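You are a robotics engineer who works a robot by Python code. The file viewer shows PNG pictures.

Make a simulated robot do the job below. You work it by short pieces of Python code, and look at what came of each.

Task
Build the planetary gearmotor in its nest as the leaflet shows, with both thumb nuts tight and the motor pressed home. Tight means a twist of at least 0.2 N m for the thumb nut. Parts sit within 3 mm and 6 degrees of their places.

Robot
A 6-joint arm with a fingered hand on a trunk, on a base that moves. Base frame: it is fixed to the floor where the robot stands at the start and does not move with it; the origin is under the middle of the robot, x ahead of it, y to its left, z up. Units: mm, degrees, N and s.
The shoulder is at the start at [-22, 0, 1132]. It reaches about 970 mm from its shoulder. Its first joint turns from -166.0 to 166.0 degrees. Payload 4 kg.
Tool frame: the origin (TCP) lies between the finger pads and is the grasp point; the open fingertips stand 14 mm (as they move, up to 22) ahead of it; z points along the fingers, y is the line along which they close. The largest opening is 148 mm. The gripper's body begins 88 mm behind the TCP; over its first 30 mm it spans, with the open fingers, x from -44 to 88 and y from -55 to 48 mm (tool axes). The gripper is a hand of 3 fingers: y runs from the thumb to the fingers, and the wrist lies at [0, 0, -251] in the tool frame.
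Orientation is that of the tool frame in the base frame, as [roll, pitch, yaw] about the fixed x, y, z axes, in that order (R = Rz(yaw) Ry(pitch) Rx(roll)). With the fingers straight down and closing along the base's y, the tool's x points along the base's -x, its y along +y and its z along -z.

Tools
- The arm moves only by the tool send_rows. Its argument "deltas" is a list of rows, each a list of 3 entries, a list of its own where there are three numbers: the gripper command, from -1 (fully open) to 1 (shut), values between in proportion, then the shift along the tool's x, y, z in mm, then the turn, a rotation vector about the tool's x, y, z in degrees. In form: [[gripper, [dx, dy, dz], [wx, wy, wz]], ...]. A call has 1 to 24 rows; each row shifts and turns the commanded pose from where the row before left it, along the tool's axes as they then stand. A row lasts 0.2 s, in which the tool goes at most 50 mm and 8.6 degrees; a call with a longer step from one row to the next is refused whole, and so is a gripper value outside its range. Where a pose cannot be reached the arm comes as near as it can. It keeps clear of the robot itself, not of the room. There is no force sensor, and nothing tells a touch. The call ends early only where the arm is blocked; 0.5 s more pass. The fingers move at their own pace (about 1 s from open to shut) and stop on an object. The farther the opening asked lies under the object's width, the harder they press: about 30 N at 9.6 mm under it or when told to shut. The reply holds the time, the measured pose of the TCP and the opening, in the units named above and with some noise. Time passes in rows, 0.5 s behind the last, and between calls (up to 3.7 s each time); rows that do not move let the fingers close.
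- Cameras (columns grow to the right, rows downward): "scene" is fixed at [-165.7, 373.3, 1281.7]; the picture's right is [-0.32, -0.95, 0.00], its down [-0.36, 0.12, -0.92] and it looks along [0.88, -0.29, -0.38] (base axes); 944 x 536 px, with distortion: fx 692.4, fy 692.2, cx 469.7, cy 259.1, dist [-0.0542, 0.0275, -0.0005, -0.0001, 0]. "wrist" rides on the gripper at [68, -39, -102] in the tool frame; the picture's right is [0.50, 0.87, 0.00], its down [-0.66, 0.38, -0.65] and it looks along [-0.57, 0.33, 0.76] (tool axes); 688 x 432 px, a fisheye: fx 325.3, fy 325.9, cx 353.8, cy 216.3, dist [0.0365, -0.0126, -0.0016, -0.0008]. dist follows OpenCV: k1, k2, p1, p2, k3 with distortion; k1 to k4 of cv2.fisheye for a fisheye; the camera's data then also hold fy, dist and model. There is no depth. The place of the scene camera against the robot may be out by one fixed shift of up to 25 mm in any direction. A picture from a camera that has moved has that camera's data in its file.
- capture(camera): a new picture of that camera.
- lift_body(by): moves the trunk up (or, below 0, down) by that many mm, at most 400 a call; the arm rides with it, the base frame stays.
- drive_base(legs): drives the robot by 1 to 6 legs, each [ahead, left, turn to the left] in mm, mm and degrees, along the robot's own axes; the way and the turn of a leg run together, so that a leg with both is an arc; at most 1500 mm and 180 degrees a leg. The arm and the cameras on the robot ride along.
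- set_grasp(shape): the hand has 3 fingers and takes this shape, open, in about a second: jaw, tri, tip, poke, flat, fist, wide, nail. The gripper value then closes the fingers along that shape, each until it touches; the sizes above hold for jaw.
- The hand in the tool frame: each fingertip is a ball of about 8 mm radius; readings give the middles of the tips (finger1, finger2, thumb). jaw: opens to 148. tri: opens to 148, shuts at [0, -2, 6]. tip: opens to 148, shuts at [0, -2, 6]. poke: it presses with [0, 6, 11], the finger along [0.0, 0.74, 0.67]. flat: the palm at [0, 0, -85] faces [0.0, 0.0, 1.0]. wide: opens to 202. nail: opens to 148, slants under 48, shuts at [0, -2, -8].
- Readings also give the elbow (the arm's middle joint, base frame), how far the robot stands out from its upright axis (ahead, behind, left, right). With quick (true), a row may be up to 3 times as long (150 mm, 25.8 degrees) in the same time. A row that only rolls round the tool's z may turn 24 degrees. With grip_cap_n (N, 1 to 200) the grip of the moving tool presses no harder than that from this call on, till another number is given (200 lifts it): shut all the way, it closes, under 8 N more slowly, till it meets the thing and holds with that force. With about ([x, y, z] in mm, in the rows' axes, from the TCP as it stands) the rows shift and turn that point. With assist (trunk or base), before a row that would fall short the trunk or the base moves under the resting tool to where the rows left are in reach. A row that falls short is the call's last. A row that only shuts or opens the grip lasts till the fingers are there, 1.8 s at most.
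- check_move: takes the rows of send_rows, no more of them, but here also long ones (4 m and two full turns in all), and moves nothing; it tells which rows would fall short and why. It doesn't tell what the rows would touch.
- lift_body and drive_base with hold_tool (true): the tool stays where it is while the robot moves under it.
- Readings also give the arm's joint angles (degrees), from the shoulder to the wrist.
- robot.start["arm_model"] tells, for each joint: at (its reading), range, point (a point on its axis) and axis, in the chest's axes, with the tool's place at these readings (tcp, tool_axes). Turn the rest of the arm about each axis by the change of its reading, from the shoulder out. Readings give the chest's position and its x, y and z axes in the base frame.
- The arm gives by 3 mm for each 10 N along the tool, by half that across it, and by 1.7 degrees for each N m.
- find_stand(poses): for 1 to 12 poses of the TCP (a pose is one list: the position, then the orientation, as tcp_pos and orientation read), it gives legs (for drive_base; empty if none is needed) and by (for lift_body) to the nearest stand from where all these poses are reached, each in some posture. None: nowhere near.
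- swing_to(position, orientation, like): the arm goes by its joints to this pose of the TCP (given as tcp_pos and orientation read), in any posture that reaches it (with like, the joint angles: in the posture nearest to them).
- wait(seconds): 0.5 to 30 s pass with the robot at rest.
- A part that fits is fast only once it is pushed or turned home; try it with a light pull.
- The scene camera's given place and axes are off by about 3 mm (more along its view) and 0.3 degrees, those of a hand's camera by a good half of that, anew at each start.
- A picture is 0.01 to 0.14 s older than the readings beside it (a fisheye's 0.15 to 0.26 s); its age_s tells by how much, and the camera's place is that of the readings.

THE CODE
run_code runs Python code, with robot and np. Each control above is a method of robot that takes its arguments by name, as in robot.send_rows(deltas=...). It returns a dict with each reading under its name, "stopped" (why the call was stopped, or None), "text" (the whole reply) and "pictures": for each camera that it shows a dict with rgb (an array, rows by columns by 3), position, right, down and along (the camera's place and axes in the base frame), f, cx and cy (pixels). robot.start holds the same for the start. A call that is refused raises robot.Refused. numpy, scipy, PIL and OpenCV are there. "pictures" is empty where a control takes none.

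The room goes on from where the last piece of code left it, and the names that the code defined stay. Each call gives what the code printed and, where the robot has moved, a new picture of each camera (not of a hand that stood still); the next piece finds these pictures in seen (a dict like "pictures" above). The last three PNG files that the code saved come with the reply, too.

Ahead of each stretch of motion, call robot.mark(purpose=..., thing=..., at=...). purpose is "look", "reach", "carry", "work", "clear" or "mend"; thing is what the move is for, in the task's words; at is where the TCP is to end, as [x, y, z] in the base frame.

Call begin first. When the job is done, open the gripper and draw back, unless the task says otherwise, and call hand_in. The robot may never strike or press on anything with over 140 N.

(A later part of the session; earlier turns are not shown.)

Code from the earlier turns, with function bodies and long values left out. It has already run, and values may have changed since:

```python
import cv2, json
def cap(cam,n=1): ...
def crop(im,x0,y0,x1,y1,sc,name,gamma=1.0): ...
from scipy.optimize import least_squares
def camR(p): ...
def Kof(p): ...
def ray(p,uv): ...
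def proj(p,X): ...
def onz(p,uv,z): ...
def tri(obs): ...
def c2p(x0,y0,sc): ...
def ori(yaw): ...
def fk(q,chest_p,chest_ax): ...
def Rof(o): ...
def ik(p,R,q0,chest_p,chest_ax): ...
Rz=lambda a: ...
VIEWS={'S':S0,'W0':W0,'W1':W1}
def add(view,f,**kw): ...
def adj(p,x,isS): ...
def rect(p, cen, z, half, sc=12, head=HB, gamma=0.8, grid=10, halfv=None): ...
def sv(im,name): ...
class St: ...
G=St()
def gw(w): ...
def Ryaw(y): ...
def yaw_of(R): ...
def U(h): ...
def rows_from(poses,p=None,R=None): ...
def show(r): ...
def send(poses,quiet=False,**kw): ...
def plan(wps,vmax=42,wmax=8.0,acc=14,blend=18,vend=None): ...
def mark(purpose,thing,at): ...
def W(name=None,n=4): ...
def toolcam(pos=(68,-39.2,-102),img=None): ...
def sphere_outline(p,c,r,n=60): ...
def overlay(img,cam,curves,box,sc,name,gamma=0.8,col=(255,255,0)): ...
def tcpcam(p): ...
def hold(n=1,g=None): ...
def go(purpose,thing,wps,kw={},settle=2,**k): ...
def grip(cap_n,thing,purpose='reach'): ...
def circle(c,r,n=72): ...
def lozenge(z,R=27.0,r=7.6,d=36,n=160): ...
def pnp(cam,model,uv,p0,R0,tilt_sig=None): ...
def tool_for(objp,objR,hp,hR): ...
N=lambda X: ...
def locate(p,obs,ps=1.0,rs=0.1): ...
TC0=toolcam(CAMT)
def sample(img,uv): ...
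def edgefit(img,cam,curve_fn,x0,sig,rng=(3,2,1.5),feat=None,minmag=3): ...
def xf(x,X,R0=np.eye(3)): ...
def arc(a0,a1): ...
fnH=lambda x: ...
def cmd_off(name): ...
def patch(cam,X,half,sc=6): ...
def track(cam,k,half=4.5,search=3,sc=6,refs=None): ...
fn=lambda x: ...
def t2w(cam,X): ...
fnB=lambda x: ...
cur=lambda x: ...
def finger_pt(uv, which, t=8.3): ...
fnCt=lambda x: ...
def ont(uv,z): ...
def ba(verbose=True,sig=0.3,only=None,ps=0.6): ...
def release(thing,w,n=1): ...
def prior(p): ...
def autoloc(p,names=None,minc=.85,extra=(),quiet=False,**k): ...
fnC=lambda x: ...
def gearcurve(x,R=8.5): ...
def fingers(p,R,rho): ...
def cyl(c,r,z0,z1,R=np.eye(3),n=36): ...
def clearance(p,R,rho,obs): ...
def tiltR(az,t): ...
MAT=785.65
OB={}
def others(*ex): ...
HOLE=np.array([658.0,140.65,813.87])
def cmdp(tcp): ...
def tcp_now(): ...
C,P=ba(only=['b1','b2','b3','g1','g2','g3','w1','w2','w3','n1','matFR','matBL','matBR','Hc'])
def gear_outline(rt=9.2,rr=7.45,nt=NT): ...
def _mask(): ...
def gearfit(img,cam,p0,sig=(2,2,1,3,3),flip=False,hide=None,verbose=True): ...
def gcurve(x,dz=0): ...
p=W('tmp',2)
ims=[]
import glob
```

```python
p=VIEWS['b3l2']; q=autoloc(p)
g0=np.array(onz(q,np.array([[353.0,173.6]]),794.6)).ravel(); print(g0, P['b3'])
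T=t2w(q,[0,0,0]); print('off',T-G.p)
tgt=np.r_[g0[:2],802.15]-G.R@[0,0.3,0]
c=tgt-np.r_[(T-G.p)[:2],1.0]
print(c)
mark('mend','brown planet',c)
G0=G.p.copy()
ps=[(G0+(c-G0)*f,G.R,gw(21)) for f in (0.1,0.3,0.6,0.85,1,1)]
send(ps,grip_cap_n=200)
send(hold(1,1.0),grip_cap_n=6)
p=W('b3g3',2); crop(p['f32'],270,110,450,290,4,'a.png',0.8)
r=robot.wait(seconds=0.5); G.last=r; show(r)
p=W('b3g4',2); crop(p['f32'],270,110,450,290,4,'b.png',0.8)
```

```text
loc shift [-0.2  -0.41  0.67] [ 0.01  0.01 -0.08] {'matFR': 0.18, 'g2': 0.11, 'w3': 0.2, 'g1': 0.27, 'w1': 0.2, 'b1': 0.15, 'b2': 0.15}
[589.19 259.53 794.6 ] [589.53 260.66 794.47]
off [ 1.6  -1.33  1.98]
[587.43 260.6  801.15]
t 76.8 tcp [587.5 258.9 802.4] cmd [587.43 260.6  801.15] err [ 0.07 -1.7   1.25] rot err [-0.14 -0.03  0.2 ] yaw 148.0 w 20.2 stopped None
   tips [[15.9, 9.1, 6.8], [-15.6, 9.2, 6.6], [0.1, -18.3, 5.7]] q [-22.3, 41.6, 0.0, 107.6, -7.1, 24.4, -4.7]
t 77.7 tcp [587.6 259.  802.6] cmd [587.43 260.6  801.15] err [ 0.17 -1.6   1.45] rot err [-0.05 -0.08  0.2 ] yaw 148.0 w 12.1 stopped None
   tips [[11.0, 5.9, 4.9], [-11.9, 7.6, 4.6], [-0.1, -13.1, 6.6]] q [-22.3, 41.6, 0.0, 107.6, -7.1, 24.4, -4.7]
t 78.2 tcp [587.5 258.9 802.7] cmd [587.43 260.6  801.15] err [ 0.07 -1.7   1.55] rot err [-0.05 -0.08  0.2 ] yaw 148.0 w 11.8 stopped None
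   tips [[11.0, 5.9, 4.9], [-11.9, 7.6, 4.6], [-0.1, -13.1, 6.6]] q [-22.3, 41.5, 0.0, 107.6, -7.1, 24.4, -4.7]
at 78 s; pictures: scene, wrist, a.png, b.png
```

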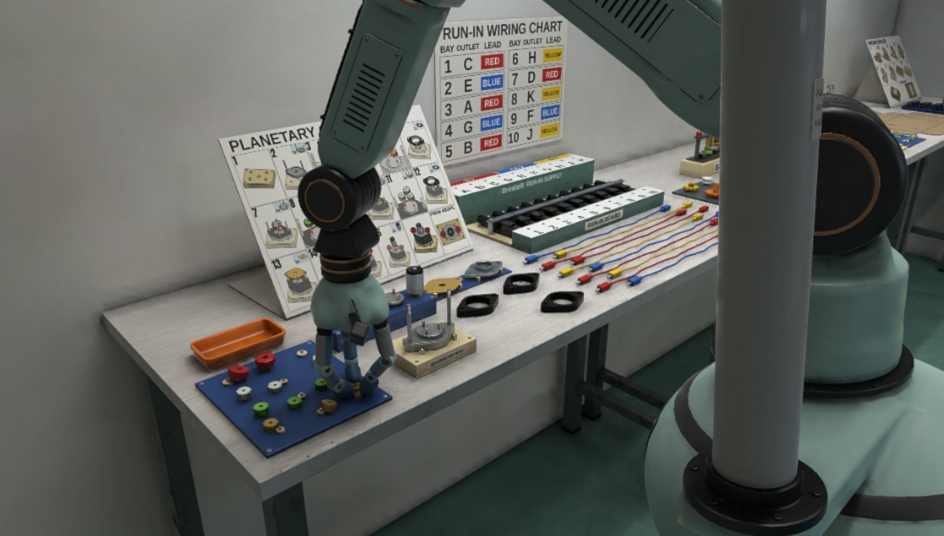

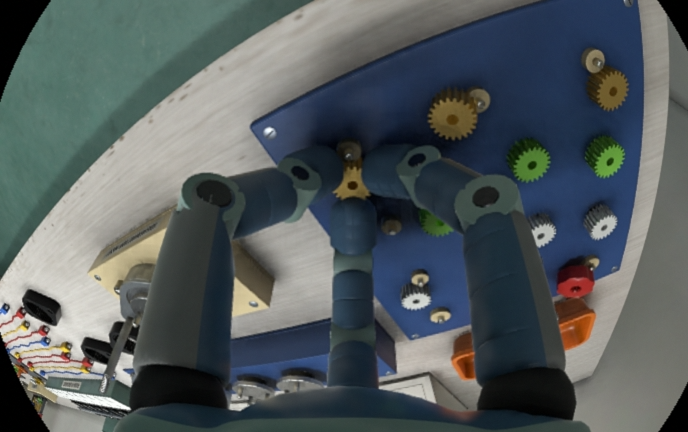

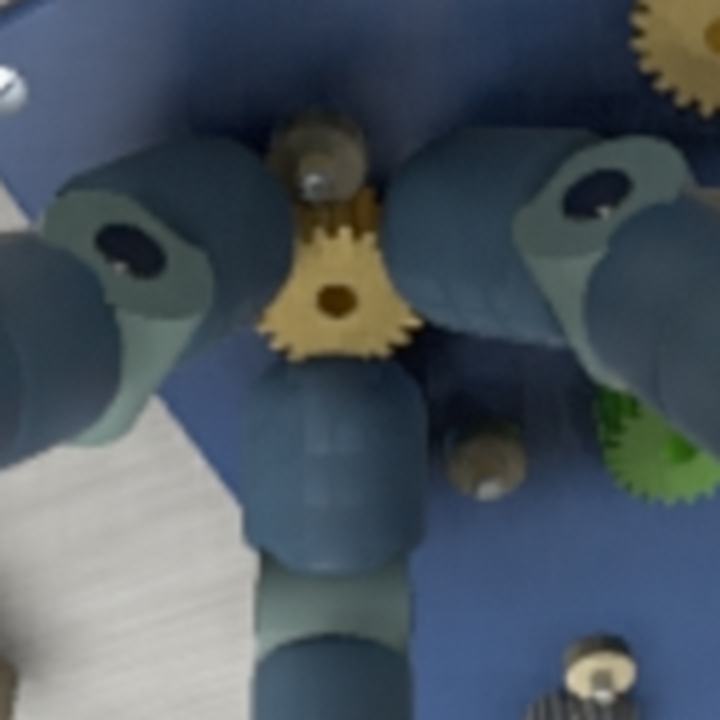

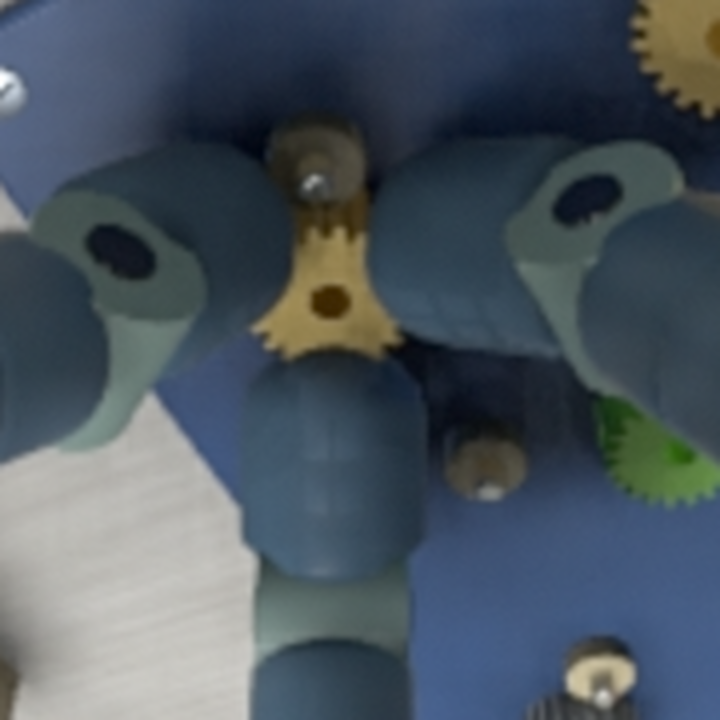

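```python
go('carry','brown planet',[dict(p=G.p+[0,0,16],v=8)],settle=2)
p=W('b3l3',4); crop(p['f32'],270,110,450,290,5,'wz.png',0.8)
```

```text
t 79.7 tcp [586.8 259.8 817.6] cmd [587.43 260.6  817.15] err [-0.63 -0.8   0.45] rot err [-0.05 -0.08  0.2 ] yaw 148.0 w 0.0 stopped None
   tips [[5.9, 4.7, 6.2], [-6.6, 3.8, 6.2], [0.0, -6.9, 6.6]] q [-22.4, 39.5, 0.0, 108.1, -6.8, 25.9, -5.0]
at 80 s; pictures: scene, wrist, wz.png
```

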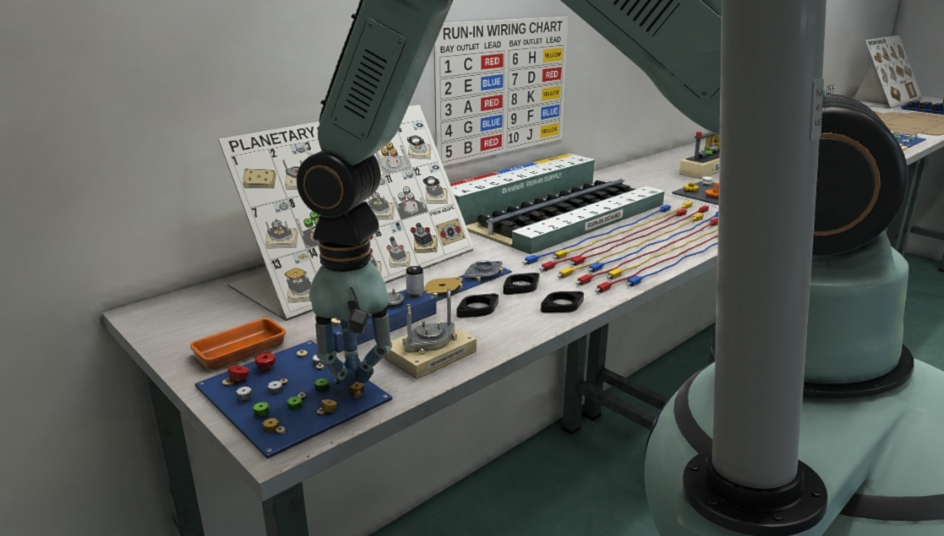

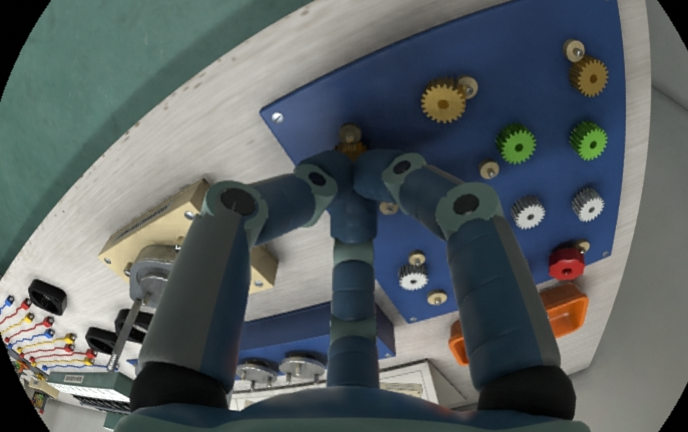

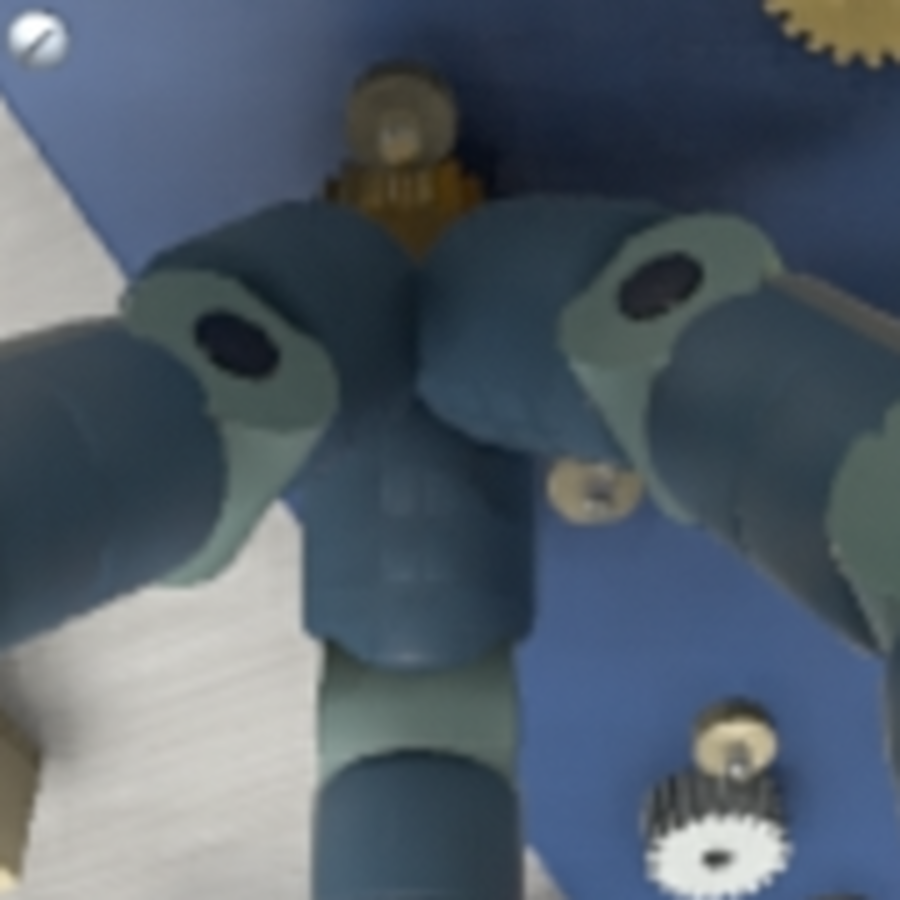

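```python
go('mend','brown planet',[dict(p=G.p+[0,0,12],w=30,v=8)],settle=0,kw=dict(grip_cap_n=200))
r=robot.set_grasp(shape='nail'); G.g=-1.0; G.last=r; show(r)
mark('mend','brown planet',G.p)
send(hold(1,gw(28)))
r=robot.wait(seconds=0.8); G.last=r; show(r)
p=W('nail28',6); sv(p['rgb'],'w.png'); crop(p['f32'],220,110,490,300,5,'wz.png',0.7)
```

```text
t 80.6 tcp [587.2 258.5 829.3] cmd [587.43 260.6  829.15] err [-0.23 -2.1   0.15] rot err [-0.05 -0.08  0.2 ] yaw 148.0 w 29.3 stopped None
   tips [[19.0, 10.9, 5.7], [-18.6, 12.1, 6.1], [-0.1, -23.4, 6.0]] q [-22.4, 38.0, 0.0, 108.4, -6.5, 27.2, -5.3]
t 81.5 tcp [587.2 258.4 829.5] cmd [587.43 260.6  829.15] err [-0.23 -2.2   0.35] rot err [-0.05 -0.08  0.2 ] yaw 148.0 w 142.9 stopped None
   tips [[70.4, 39.9, 6.9], [-69.3, 40.1, 6.3], [0.2, -82.1, 5.3]] q [-22.4, 38.0, 0.0, 108.4, -6.5, 27.2, -5.2]
t 83.8 tcp [587.2 258.4 829.5] cmd [587.43 260.6  829.15] err [-0.23 -2.2   0.35] rot err [-0.05 -0.08  0.2 ] yaw 148.0 w 29.6 stopped None
   tips [[19.2, 10.7, -8.0], [-18.9, 11.7, -7.6], [-0.1, -23.3, -7.1]] q [-22.4, 38.0, 0.0, 108.4, -6.5, 27.2, -5.2]
t 84.6 tcp [587.2 258.4 829.5] cmd [587.43 260.6  829.15] err [-0.23 -2.2   0.35] rot err [-0.05 -0.08  0.2 ] yaw 148.0 w 28.7 stopped None
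   tips [[19.2, 10.7, -8.0], [-18.9, 11.7, -7.6], [0.0, -21.3, -7.7]] q [-22.4, 38.0, 0.0, 108.4, -6.5, 27.2, -5.2]
at 85 s; pictures: scene, wrist, w.png, wz.png
```

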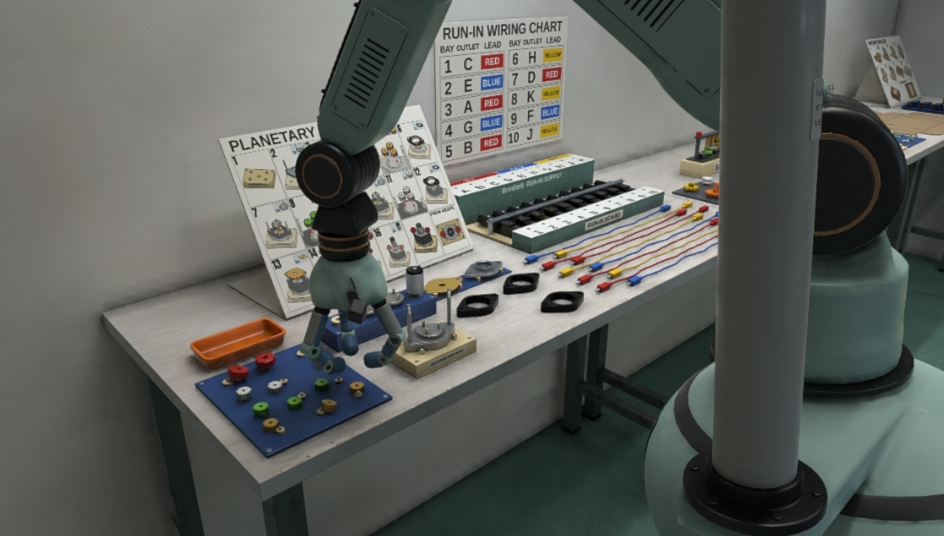

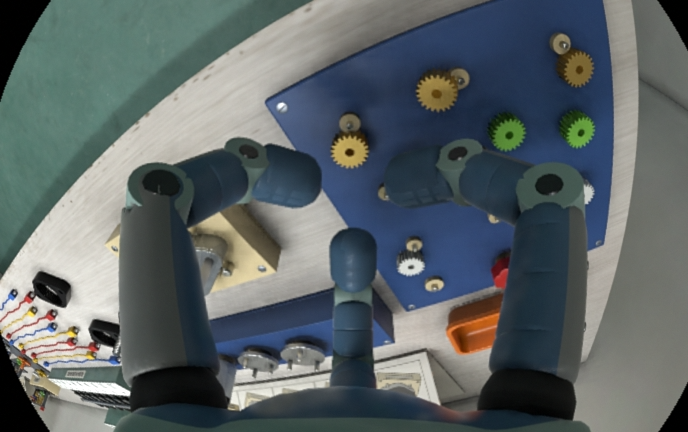

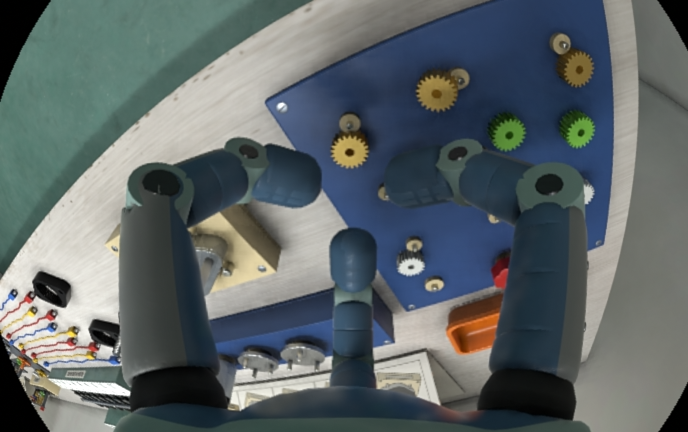

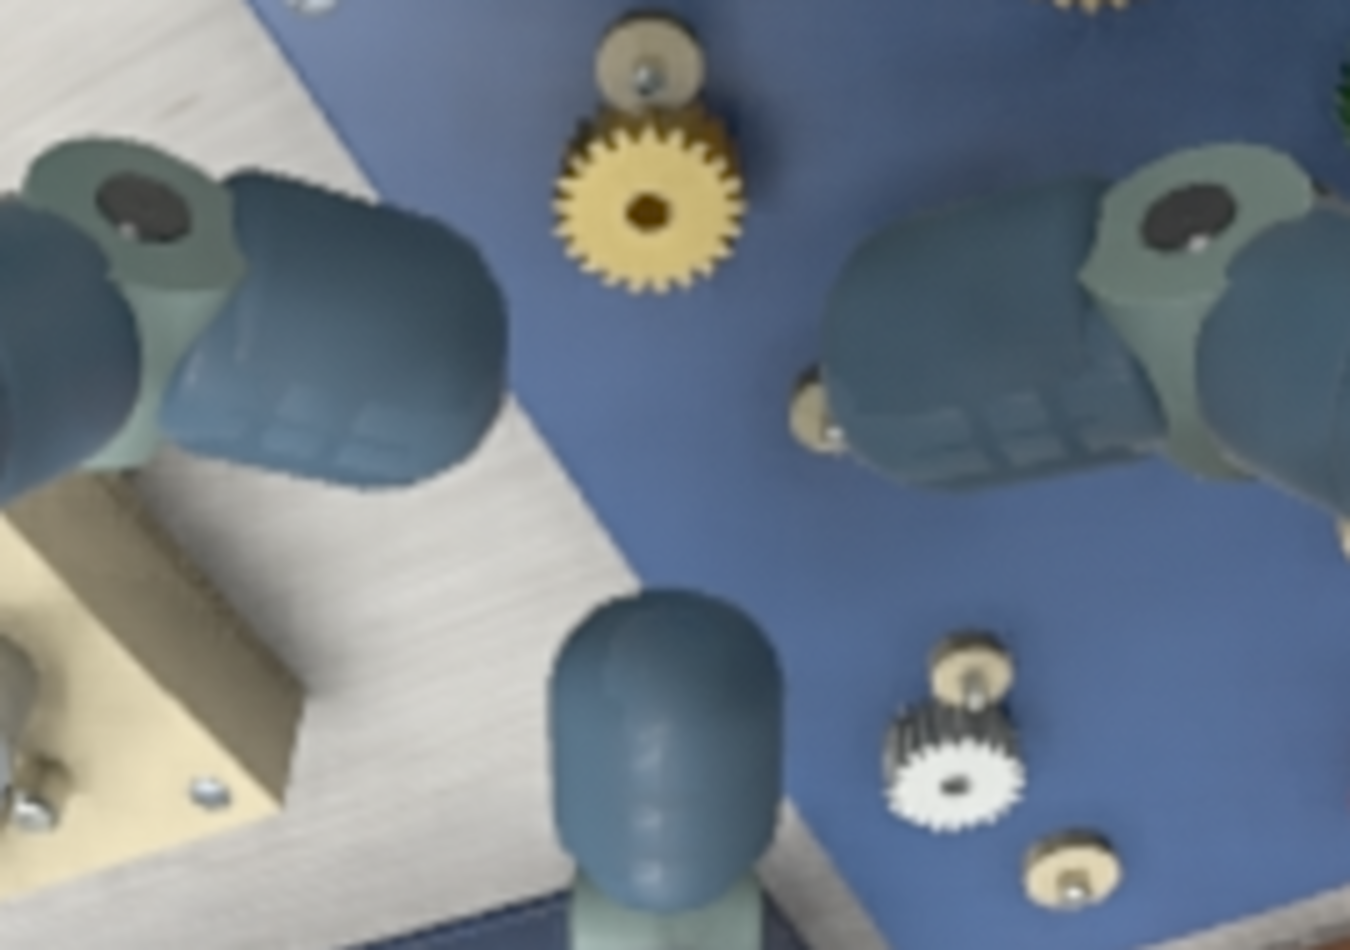

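```python
def onplane(uv,a,d):
    e=U(a); n=U(a+90); 
    if (TC0['position']@n)<0: n=-n
    dr=ray(TC0,np.array(uv,float))[0]; t=(d-TC0['position']@n)/(dr@n); X=TC0['position']+t*dr
    return np.array([X@e,X[2]])
for d in (8,9,10):
    print(d,'jaw F',onplane((453.5,145.8),30,d),onplane((523,187),30,d),'T',onplane((266.5,159),-90,d),onplane((178,188),-90,d))
    print(d,'nail F',onplane((457.3,153.2),30,d),onplane((549,184),30,d),'T',onplane((248.3,151.2),-90,d),onplane((161,181),-90,d))
# ball fit in nail shape
p=VIEWS['nail28']
def sil(pts,a):
    uv=np.array(pts,float)/5+[220,110]-0.4
    D=ray(TC0,uv); e=U(a)
    f=lambda x:np.linalg.norm(np.cross(D,e*x[0]+[0,0,x[1]]-TC0['position']),axis=1)-x[2]
    s=least_squares(f,[24,-8,9.7]); return s.x,s.fun.round(2)
print(sil([(430,218),(470,243),(500,290),(508,340),(500,400),(470,450),(420,481),(380,488)],-90))
print(sil([(940,193),(880,215),(840,255),(822,320),(825,400),(850,450),(900,482),(950,490)],30))
print(sil([(551,700),(565,645),(610,603),(665,589),(720,600),(765,640),(782,700)],150))
q=autoloc(p); g0=np.array(onz(q,np.array([[349.6,152.1]]),794.6)).ravel()
x=gearfit(p['f32'],q,g0,sig=(2,2,.3,1,1)); print('off',t2w(q,[0,0,0])-G.p)
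```

```text
8 jaw F [43.02 -8.15] [ 54.75 -39.34] T [ 37.33 -12.26] [ 56.03 -40.59]
8 nail F [ 43.02 -13.09] [ 61.06 -42.12] T [ 43.81 -12.43] [ 60.95 -40.74]
9 jaw F [42.96 -9.71] [ 54.49 -40.38] T [ 37.36 -13.76] [ 55.75 -41.61]
9 nail F [ 42.96 -14.57] [ 60.7  -43.12] T [ 43.74 -13.92] [ 60.58 -41.76]
10 jaw F [ 42.89 -11.28] [ 54.24 -41.43] T [ 37.39 -15.25] [ 55.47 -42.64]
10 nail F [ 42.89 -16.06] [ 60.33 -44.12] T [ 43.66 -15.42] [ 60.22 -42.78]
(array([25.32, -5.03, 10.39]), array([-0.05,  0.14,  0.03, -0.2 , -0.03,  0.17,  0.06, -0.11]))
(array([24.84, -4.24, 11.07]), array([ 0.02,  0.13,  0.09, -0.48, -0.  ,  0.42,  0.13, -0.31]))
(array([-65.38, -89.68,   1.28]), array([-0.01,  0.01, -0.01, -0.01,  0.01,  0.02, -0.  ]))
  loc shift [ 0.19 -0.04  0.22] [ 0.04  0.06 -0.03] {'matFR': 0.16, 'g2': 0.03, 'w3': 0.27, 'g1': 0.12, 'b1': 0.16, 'b2': 0.22}
  gear [589.41 257.32 794.32  -0.1    0.     6.14] rms 0.17
off [ 2.   -0.94  1.54]
at 85 s; pictures: none, as the robot has not moved
```

```python
P['b3']=np.r_[x[:2],794.6]; OB['b3']=cyl((x[0],x[1],0),9.2,MAT,794.8)
def fingersN(p,R,rho):
    rho=np.broadcast_to(rho,3); out=[]
    for a,r_ in zip((30,150,-90),rho):
        e=U(a); Z=np.array([0,0,1.])
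        pts=[e*(r_+2.5)+Z*-6.5,e*(r_+21.4)+Z*-12.8,e*(61+(r_-22)*.75)+Z*-41.5,e*31+Z*-88]
        pts=[p+R@q for q in pts]
        out+=[(pts[0],pts[1],9.7),(pts[1],pts[2],9.0),(pts[2],pts[3],9.5)]
    return out
def clearN(p,R,rho,obs,fn=fingersN):
    best={}
    for k,X in obs.items():
        if np.linalg.norm(X.mean(0)-p)>160: continue
        m=1e9
        for a,b,r_ in fn(p,R,rho):
            d=b-a;t=np.clip((X-a)@d/(d@d),0,1); m=min(m,np.linalg.norm(X-a-t[:,None]*d,axis=1).min()-r_)
        best[k]=m
    k=min(best,key=best.get); return round(float(best[k]),1),k
for yw in range(100,220,5):
    T=np.r_[x[:2],MAT+3.2]
    print(yw,[clearN(T,Ryaw(yw),rho,others('b3')) for rho in (22,20,17,14)])
```

```text
100 [(-4.3, 'g3'), (-3.7, 'g3'), (-4.3, 'pb3'), (-6.5, 'pb3')]
105 [(-3.3, 'g3'), (-2.7, 'g3'), (-3.6, 'pb3'), (-5.8, 'pb3')]
110 [(-1.4, 'g3'), (-1.4, 'pb3'), (-3.1, 'pb3'), (-4.8, 'pb3')]
115 [(0.7, 'pb3'), (-0.8, 'pb3'), (-2.5, 'pb3'), (-3.8, 'pb3')]
120 [(1.5, 'pb3'), (0.0, 'pb3'), (-1.8, 'pb3'), (-3.1, 'pb3')]
125 [(2.4, 'pb3'), (0.9, 'pb3'), (-1.0, 'pb3'), (-2.4, 'pb3')]
130 [(3.4, 'pb3'), (1.9, 'pb3'), (-0.1, 'pb3'), (-1.6, 'pb3')]
135 [(2.1, 'b2'), (2.5, 'b2'), (0.9, 'pb3'), (-0.8, 'pb3')]
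140 [(-1.0, 'b2'), (-0.3, 'b2'), (1.1, 'b2'), (0.2, 'pb3')]
145 [(-3.1, 'b2'), (-2.3, 'b2'), (-0.8, 'b2'), (1.0, 'b2')]
150 [(-3.6, 'b2'), (-2.9, 'b2'), (-1.7, 'b2'), (0.0, 'b2')]
155 [(-3.4, 'b2'), (-2.8, 'b2'), (-1.8, 'b2'), (-0.4, 'b2')]
160 [(-3.2, 'b2'), (-2.6, 'b2'), (-1.6, 'b2'), (-0.2, 'b2')]
165 [(-2.8, 'b2'), (-2.2, 'b2'), (-1.2, 'b2'), (-1.0, 'pb3')]
170 [(-2.2, 'b2'), (-1.5, 'b2'), (-0.7, 'pg3'), (-1.9, 'pb3')]
175 [(-3.7, 'pg3'), (-3.2, 'pg3'), (-2.4, 'pg3'), (-2.6, 'pb3')]
180 [(-4.9, 'pg3'), (-4.3, 'pg3'), (-3.4, 'pg3'), (-3.3, 'pb3')]
185 [(-5.1, 'pg3'), (-4.5, 'pg3'), (-3.6, 'pg3'), (-4.1, 'pb3')]
190 [(-4.5, 'pg3'), (-3.9, 'pg3'), (-3.3, 'pb3'), (-5.1, 'pb3')]
195 [(-2.9, 'pg3'), (-2.4, 'pg3'), (-3.8, 'pb3'), (-6.0, 'pb3')]
200 [(-3.3, 'g3'), (-2.8, 'g3'), (-4.4, 'pb3'), (-6.7, 'pb3')]
205 [(-4.4, 'g3'), (-3.7, 'g3'), (-4.8, 'pb3'), (-7.1, 'pb3')]
210 [(-4.8, 'g3'), (-4.1, 'g3'), (-4.9, 'pb3'), (-7.2, 'pb3')]
215 [(-4.7, 'g3'), (-4.1, 'g3'), (-4.7, 'pb3'), (-7.0, 'pb3')]
at 85 s; pictures: none, as the robot has not moved
```

```python
OFFM=np.array([1.7,-1.0,1.3])
tgt=np.r_[P['b3'][:2]+[0.5,0],MAT+2.2]
c=cmdp(tgt)
go('mend','brown planet',[dict(p=c+[0,0,14],yaw=136,v=14),dict(p=c,yaw=136,v=6)],settle=2)
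p=W('nd',4); crop(p['f32'],250,120,460,290,5,'wz.png',0.7)
q=autoloc(p); print('off',t2w(q,[0,0,0])-G.p)
```

```text
t 86.1 tcp [587.2 257.1 787. ] cmd [588.21 258.32 786.55] err [-1.01 -1.22  0.45] rot err [-0.07 -0.07  0.3 ] yaw 136.0 w 28.7 stopped None
   tips [[19.2, 10.7, -8.0], [-18.9, 11.7, -7.6], [0.0, -21.3, -7.7]] q [-21.9, 43.4, 0.0, 107.4, -7.2, 22.7, 6.9]
  loc shift [-0.77  0.22 -0.3 ] [-0.05 -0.01  0.09] {'g3': 1.31, 'g2': 0.37, 'w3': 0.32, 'g1': 0.22, 'w1': 0.26, 'b1': 0.2}
off [ 1.36 -0.53  1.27]
at 86 s; pictures: scene, wrist, wz.png
```

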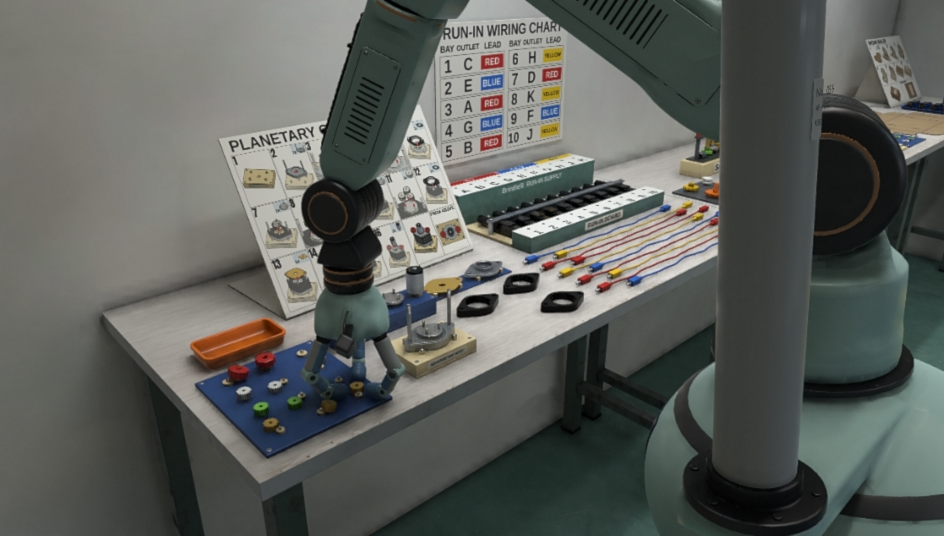

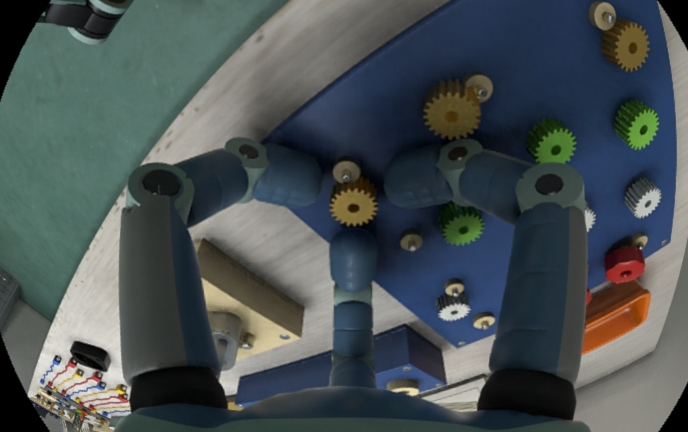

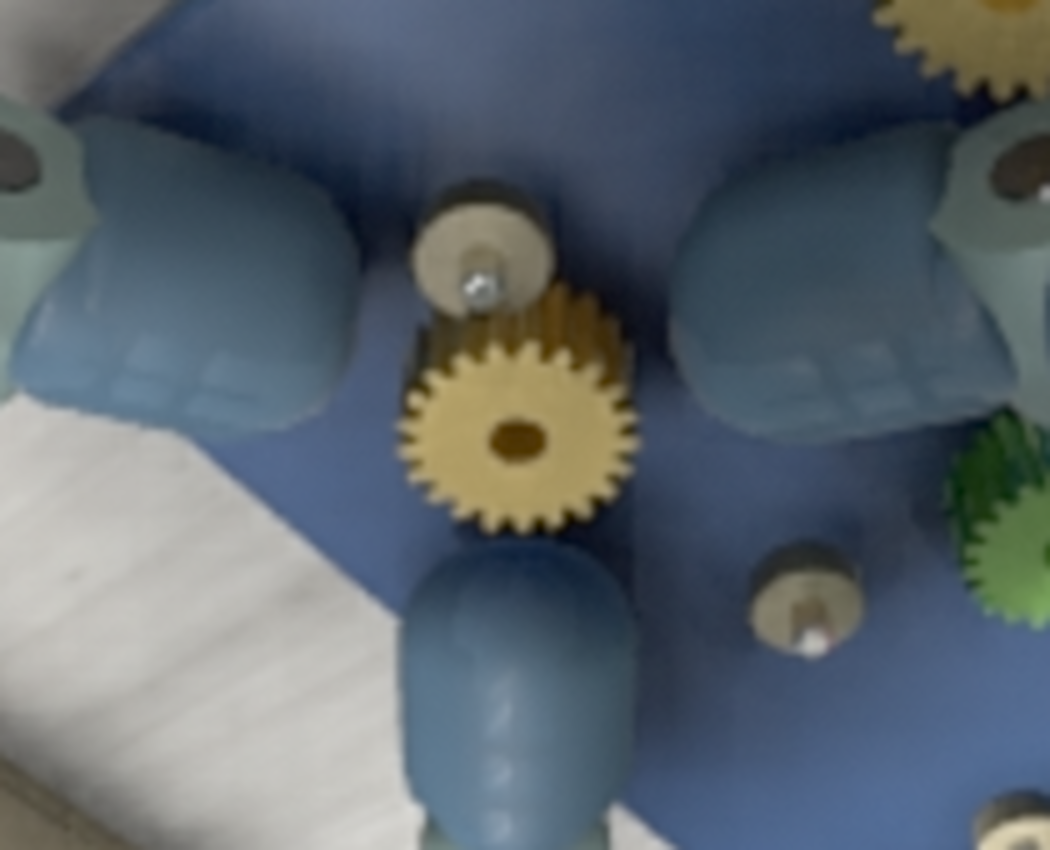

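```python
go('mend','brown planet',[dict(p=G.p+[0,0,-3.5],v=3)],settle=2)
p=W('nd2',4); crop(p['f32'],250,120,460,290,5,'wz.png',0.7)
q=autoloc(p); print('off',t2w(q,[0,0,0])-G.p)
def shift(a,b,box):
    x0,y0,x1,y1=box; A=cv2.cvtColor(a['f32'],cv2.COLOR_RGB2GRAY); B=cv2.cvtColor(b['f32'],cv2.COLOR_RGB2GRAY)
    T=cv2.resize(A[y0:y1,x0:x1],None,fx=5,fy=5,interpolation=cv2.INTER_CUBIC); S=cv2.resize(B[y0-12:y1+12,x0-12:x1+12],None,fx=5,fy=5,interpolation=cv2.INTER_CUBIC)
    m=cv2.matchTemplate(S,T,cv2.TM_CCOEFF_NORMED); j,i=np.unravel_index(m.argmax(),m.shape); return (i/5-12,j/5-12,round(float(m.max()),2))
for a,b in [('nail28','nd'),('nd','nd2')]:
    print(shift(VIEWS[a],VIEWS[b],(449,147,467,160)),shift(VIEWS[a],VIEWS[b],(239,145,258,158)),shift(VIEWS[a],VIEWS[b],(338,284,368,308)))
```

```text
t 87.0 tcp [587.5 257.5 785.1] cmd [588.21 258.32 783.05] err [-0.71 -0.82  2.05] rot err [-0.07 -0.07  0.3 ] yaw 136.0 w 29.0 stopped None
   tips [[19.2, 10.7, -8.0], [-18.9, 11.7, -7.6], [0.0, -21.3, -7.7]] q [-21.9, 43.7, 0.0, 107.2, -7.2, 22.5, 7.0]
  loc shift [-0.72 -0.02  1.32] [0.04 0.04 0.05] {'g3': 1.31, 'g2': 0.29, 'w3': 0.37, 'g1': 0.33, 'w1': 0.25, 'b1': 0.39, 'b2': 0.31}
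off [ 1.61 -0.52  3.01]
(np.float64(0.0), np.float64(-0.1999999999999993), 0.96) (np.float64(0.0), np.float64(0.0), 0.99) (np.float64(0.1999999999999993), np.float64(0.0), 0.99)
(np.float64(0.1999999999999993), np.float64(-0.1999999999999993), 0.98) (np.float64(0.1999999999999993), np.float64(0.1999999999999993), 0.98) (np.float64(0.0), np.float64(0.0), 1.0)
at 87 s; pictures: scene, wrist, wz.png
```

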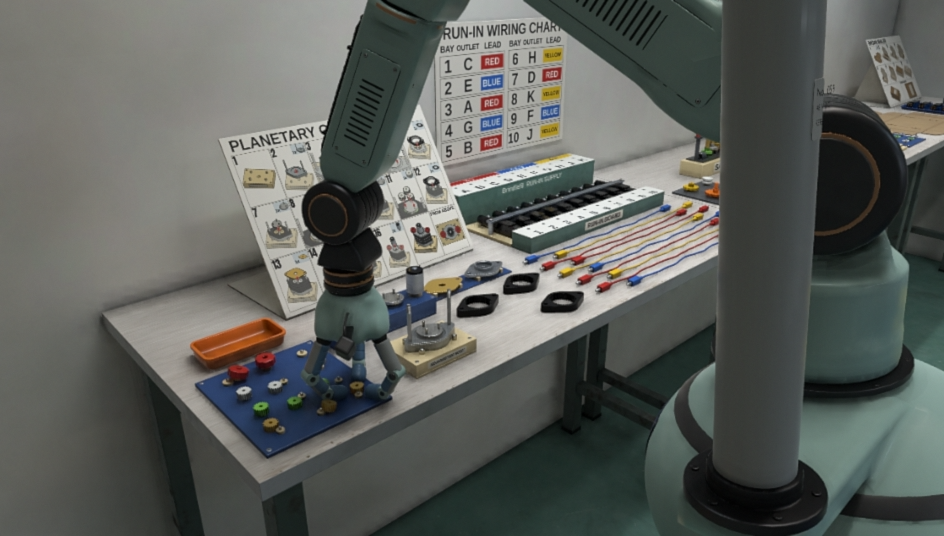

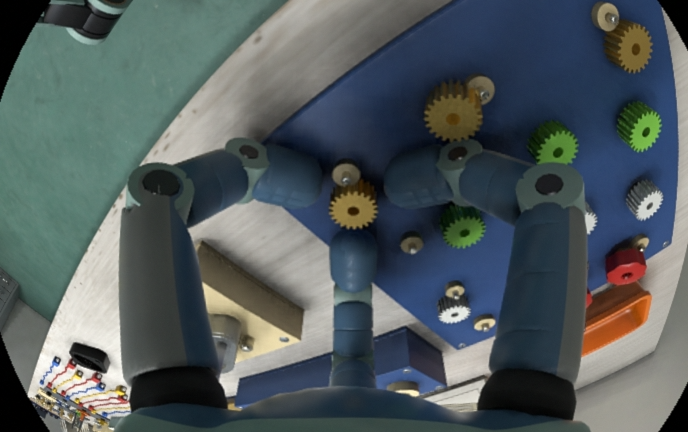

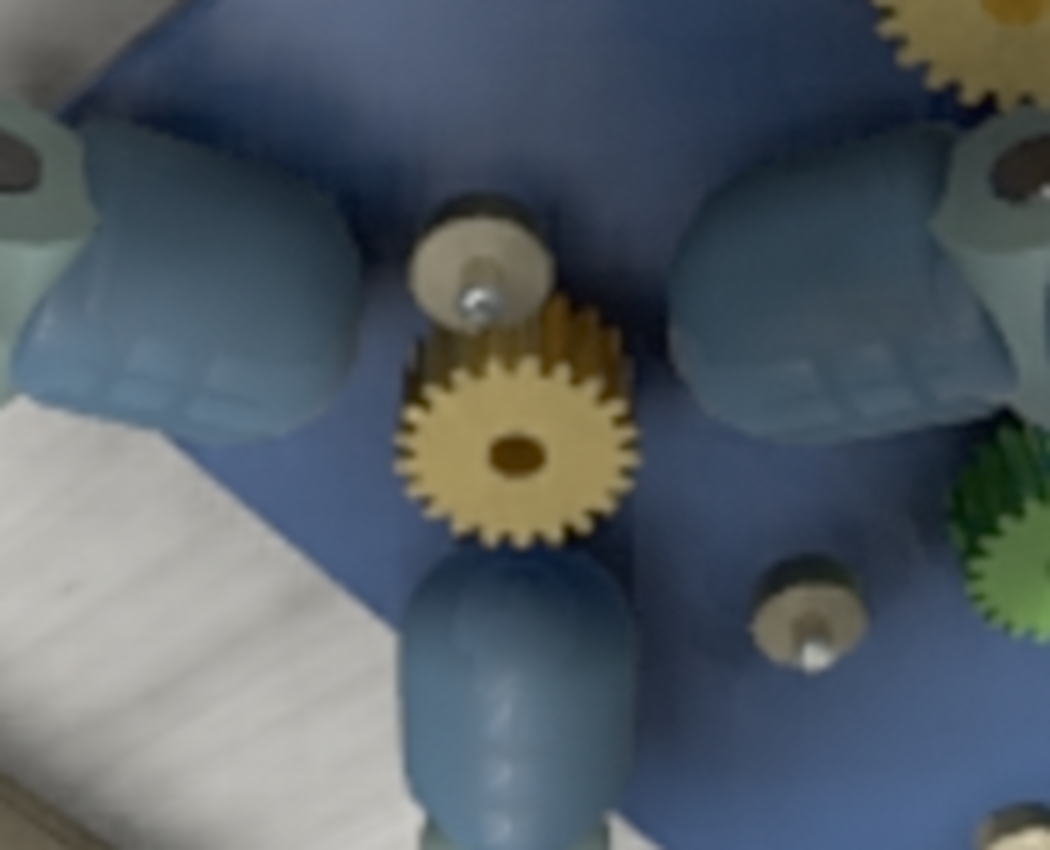

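```python
mark('mend','brown planet',G.p+[0,0,1.2])
pp=G.p+[0,0,1.2]
send([(pp,G.R,G.g),(pp,G.R,1.0)],grip_cap_n=5)
p=W('ng',2); crop(p['f32'],270,130,440,290,4,'a.png',0.7)
r=robot.wait(seconds=0.5); G.last=r; show(r)
p=W('ng2',4); crop(p['f32'],270,130,440,290,4,'b.png',0.7)
q=autoloc(p); print('off',t2w(q,[0,0,0])-G.p)
```

```text
t 87.9 tcp [587.6 257.5 785. ] cmd [588.21 258.32 784.25] err [-0.61 -0.82  0.75] rot err [-0.07 -0.07  0.3 ] yaw 136.0 w 16.2 stopped None
   tips [[13.3, 7.2, -9.3], [-12.6, 8.3, -8.1], [0.9, -16.1, -9.3]] q [-21.9, 43.7, 0.0, 107.3, -7.2, 22.5, 6.9]
t 88.4 tcp [587.6 257.5 784.7] cmd [588.21 258.32 784.25] err [-0.61 -0.82  0.45] rot err [-0.07 -0.07  0.3 ] yaw 136.0 w 14.4 stopped None
   tips [[11.8, 6.8, -8.2], [-12.2, 7.0, -9.0], [-0.1, -15.1, -9.2]] q [-21.9, 43.8, 0.0, 107.3, -7.2, 22.4, 6.9]
  loc shift [-0.87  0.07  0.51] [0.05 0.   0.05] {'g2': 0.17, 'w2': 0.97, 'w3': 0.18, 'g1': 0.22, 'w1': 0.33, 'b1': 0.2}
off [ 1.39 -0.48  2.14]
at 88 s; pictures: scene, wrist, a.png, b.png
```

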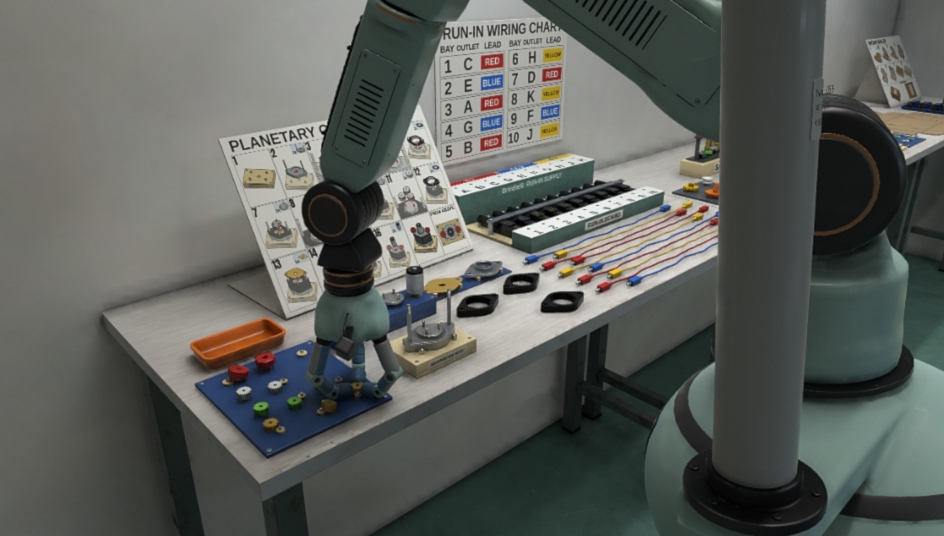

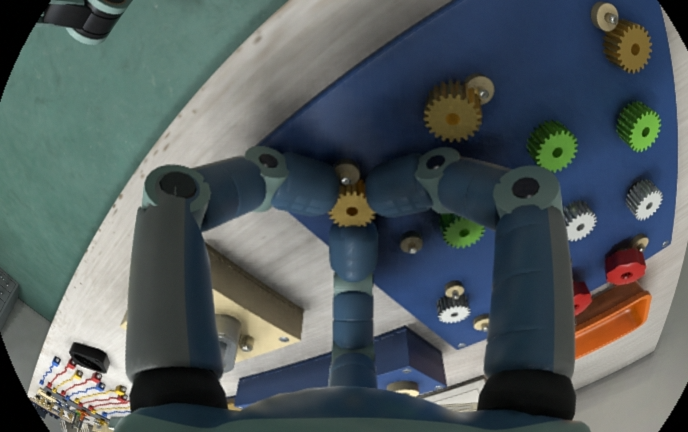

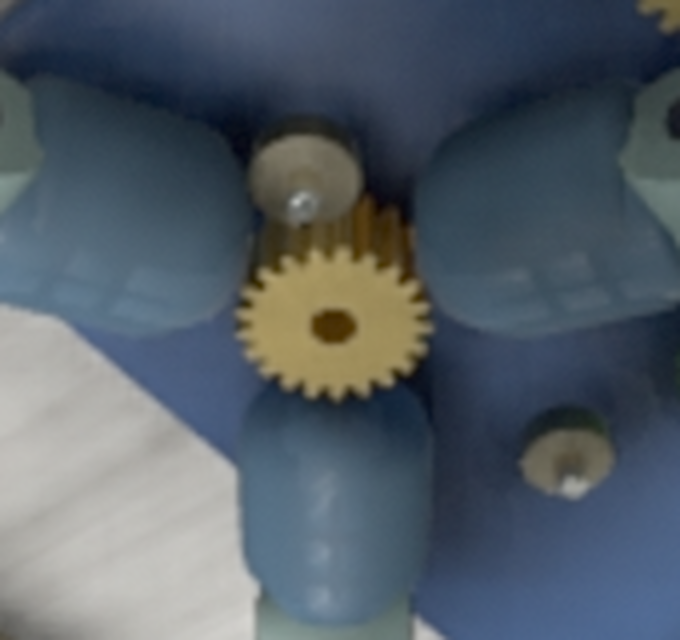

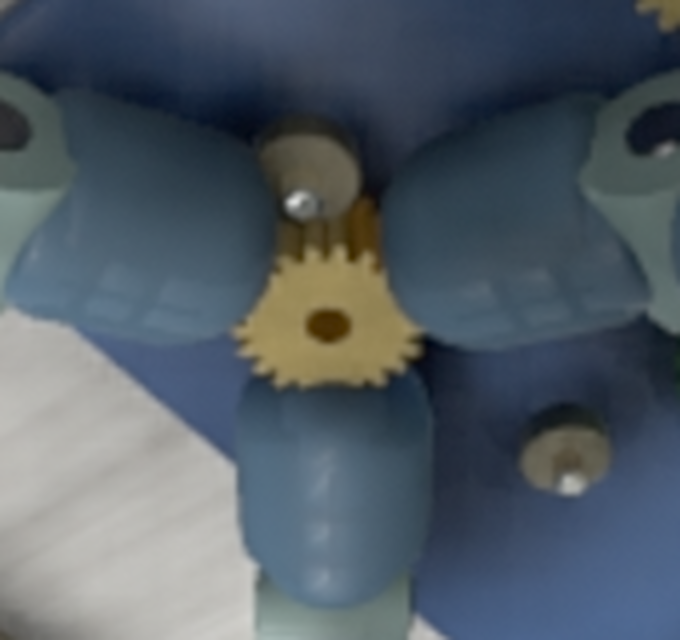

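```python
mark('carry','brown planet',G.p+[0,0,16])
pp=G.p.copy()
send([(pp+[0,0,8],G.R,1.0),(pp+[0,0,16],G.R,1.0),(pp+[0,0,16],G.R,1.0),(pp+[0,0,16],G.R,1.0)])
p=W('nl',4); crop(p['f32'],270,130,440,290,5,'wz.png',0.7)
```

```text
t 89.3 tcp [587.6 256.1 801.4] cmd [588.21 258.32 800.25] err [-0.61 -2.22  1.15] rot err [-0.07 -0.07  0.3 ] yaw 136.0 w 14.3 stopped None
   tips [[11.8, 6.8, -8.2], [-12.2, 7.0, -9.0], [-0.1, -15.1, -9.2]] q [-21.9, 41.6, 0.0, 108.1, -6.8, 23.8, 6.5]
at 89 s; pictures: scene, wrist, wz.png
```

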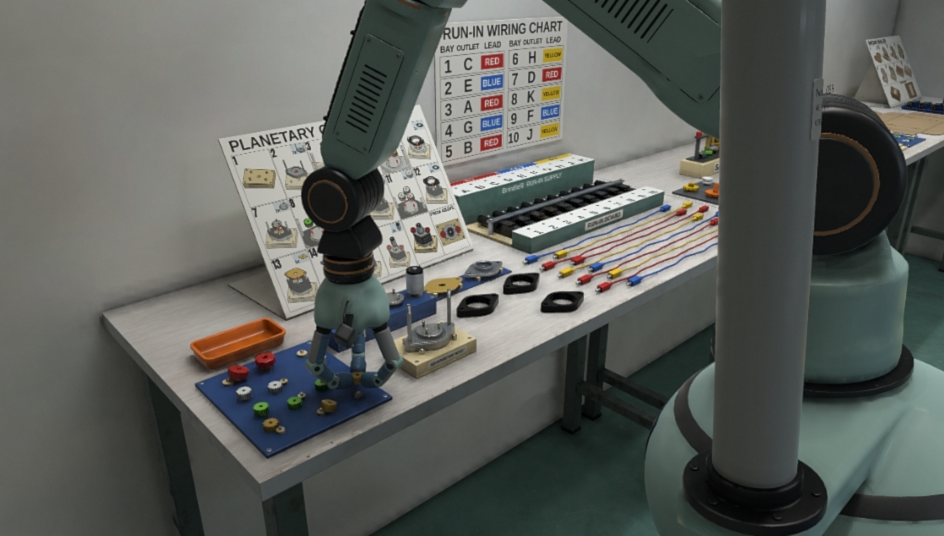

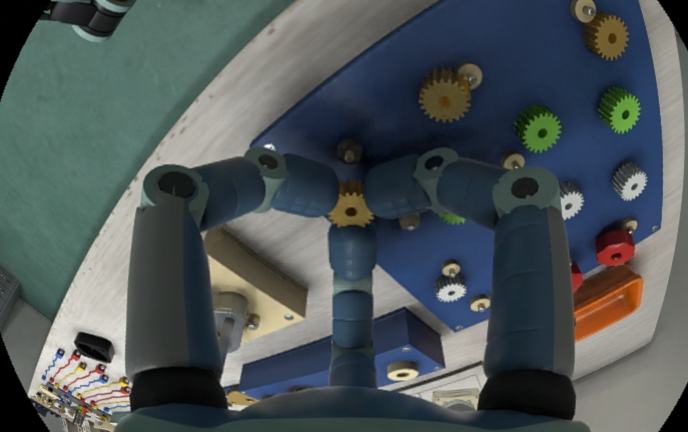

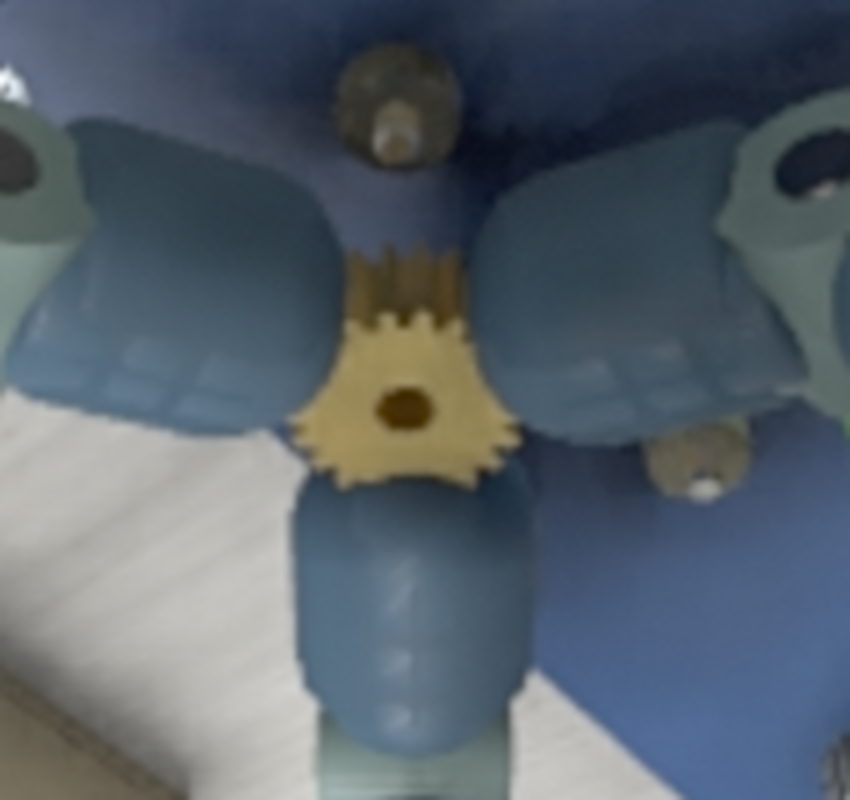

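```python
xg=gearfit(p['f32'],TC0,ont(np.array([351.2,211.8]),-8.2),sig=(2,2,.3,2,2),hide=[(30,32),(150,32),(-90,32)])
OFFM=np.array([1.3,-1.2,1.45])
pin=np.r_[HOLE[:2],0]+13.2*U(25.9)
R=Ryaw(116); T=pin+[0,0,846]-R@np.r_[xg[:2],0]
print(T,clearN(T-[0,0,22],R,15,{k:OB[k] for k in('studL','studR')}))
c=cmdp(T)
go('carry','brown planet',[dict(p=np.r_[G.p[:2]+[6,-8],882],v=26),dict(p=np.r_[c[:2],884],yaw=116,v=30,b=14),dict(p=c,yaw=116,v=16)],settle=2)
p=W('h1',6); crop(p['f32'],270,90,440,270,6,'wz.png',0.8)
```

```text
gear [-0.67 -1.   -8.21  0.2   0.02 12.96] rms 0.209
[670.47 147.46 846.  ] (16.3, 'studL')
t 92.0 tcp [669.6 146.7 845. ] cmd [669.17 148.66 844.55] err [ 0.43 -1.96  0.45] rot err [-0.31 -0.04  0.3 ] yaw 116.0 w 14.3 stopped None
   tips [[12.1, 6.1, -8.6], [-12.2, 7.0, -9.0], [-0.1, -15.1, -9.2]] q [-5.9, 35.0, 0.0, 110.2, -2.3, 27.7, 6.3]
at 92 s; pictures: scene, wrist, wz.png
```

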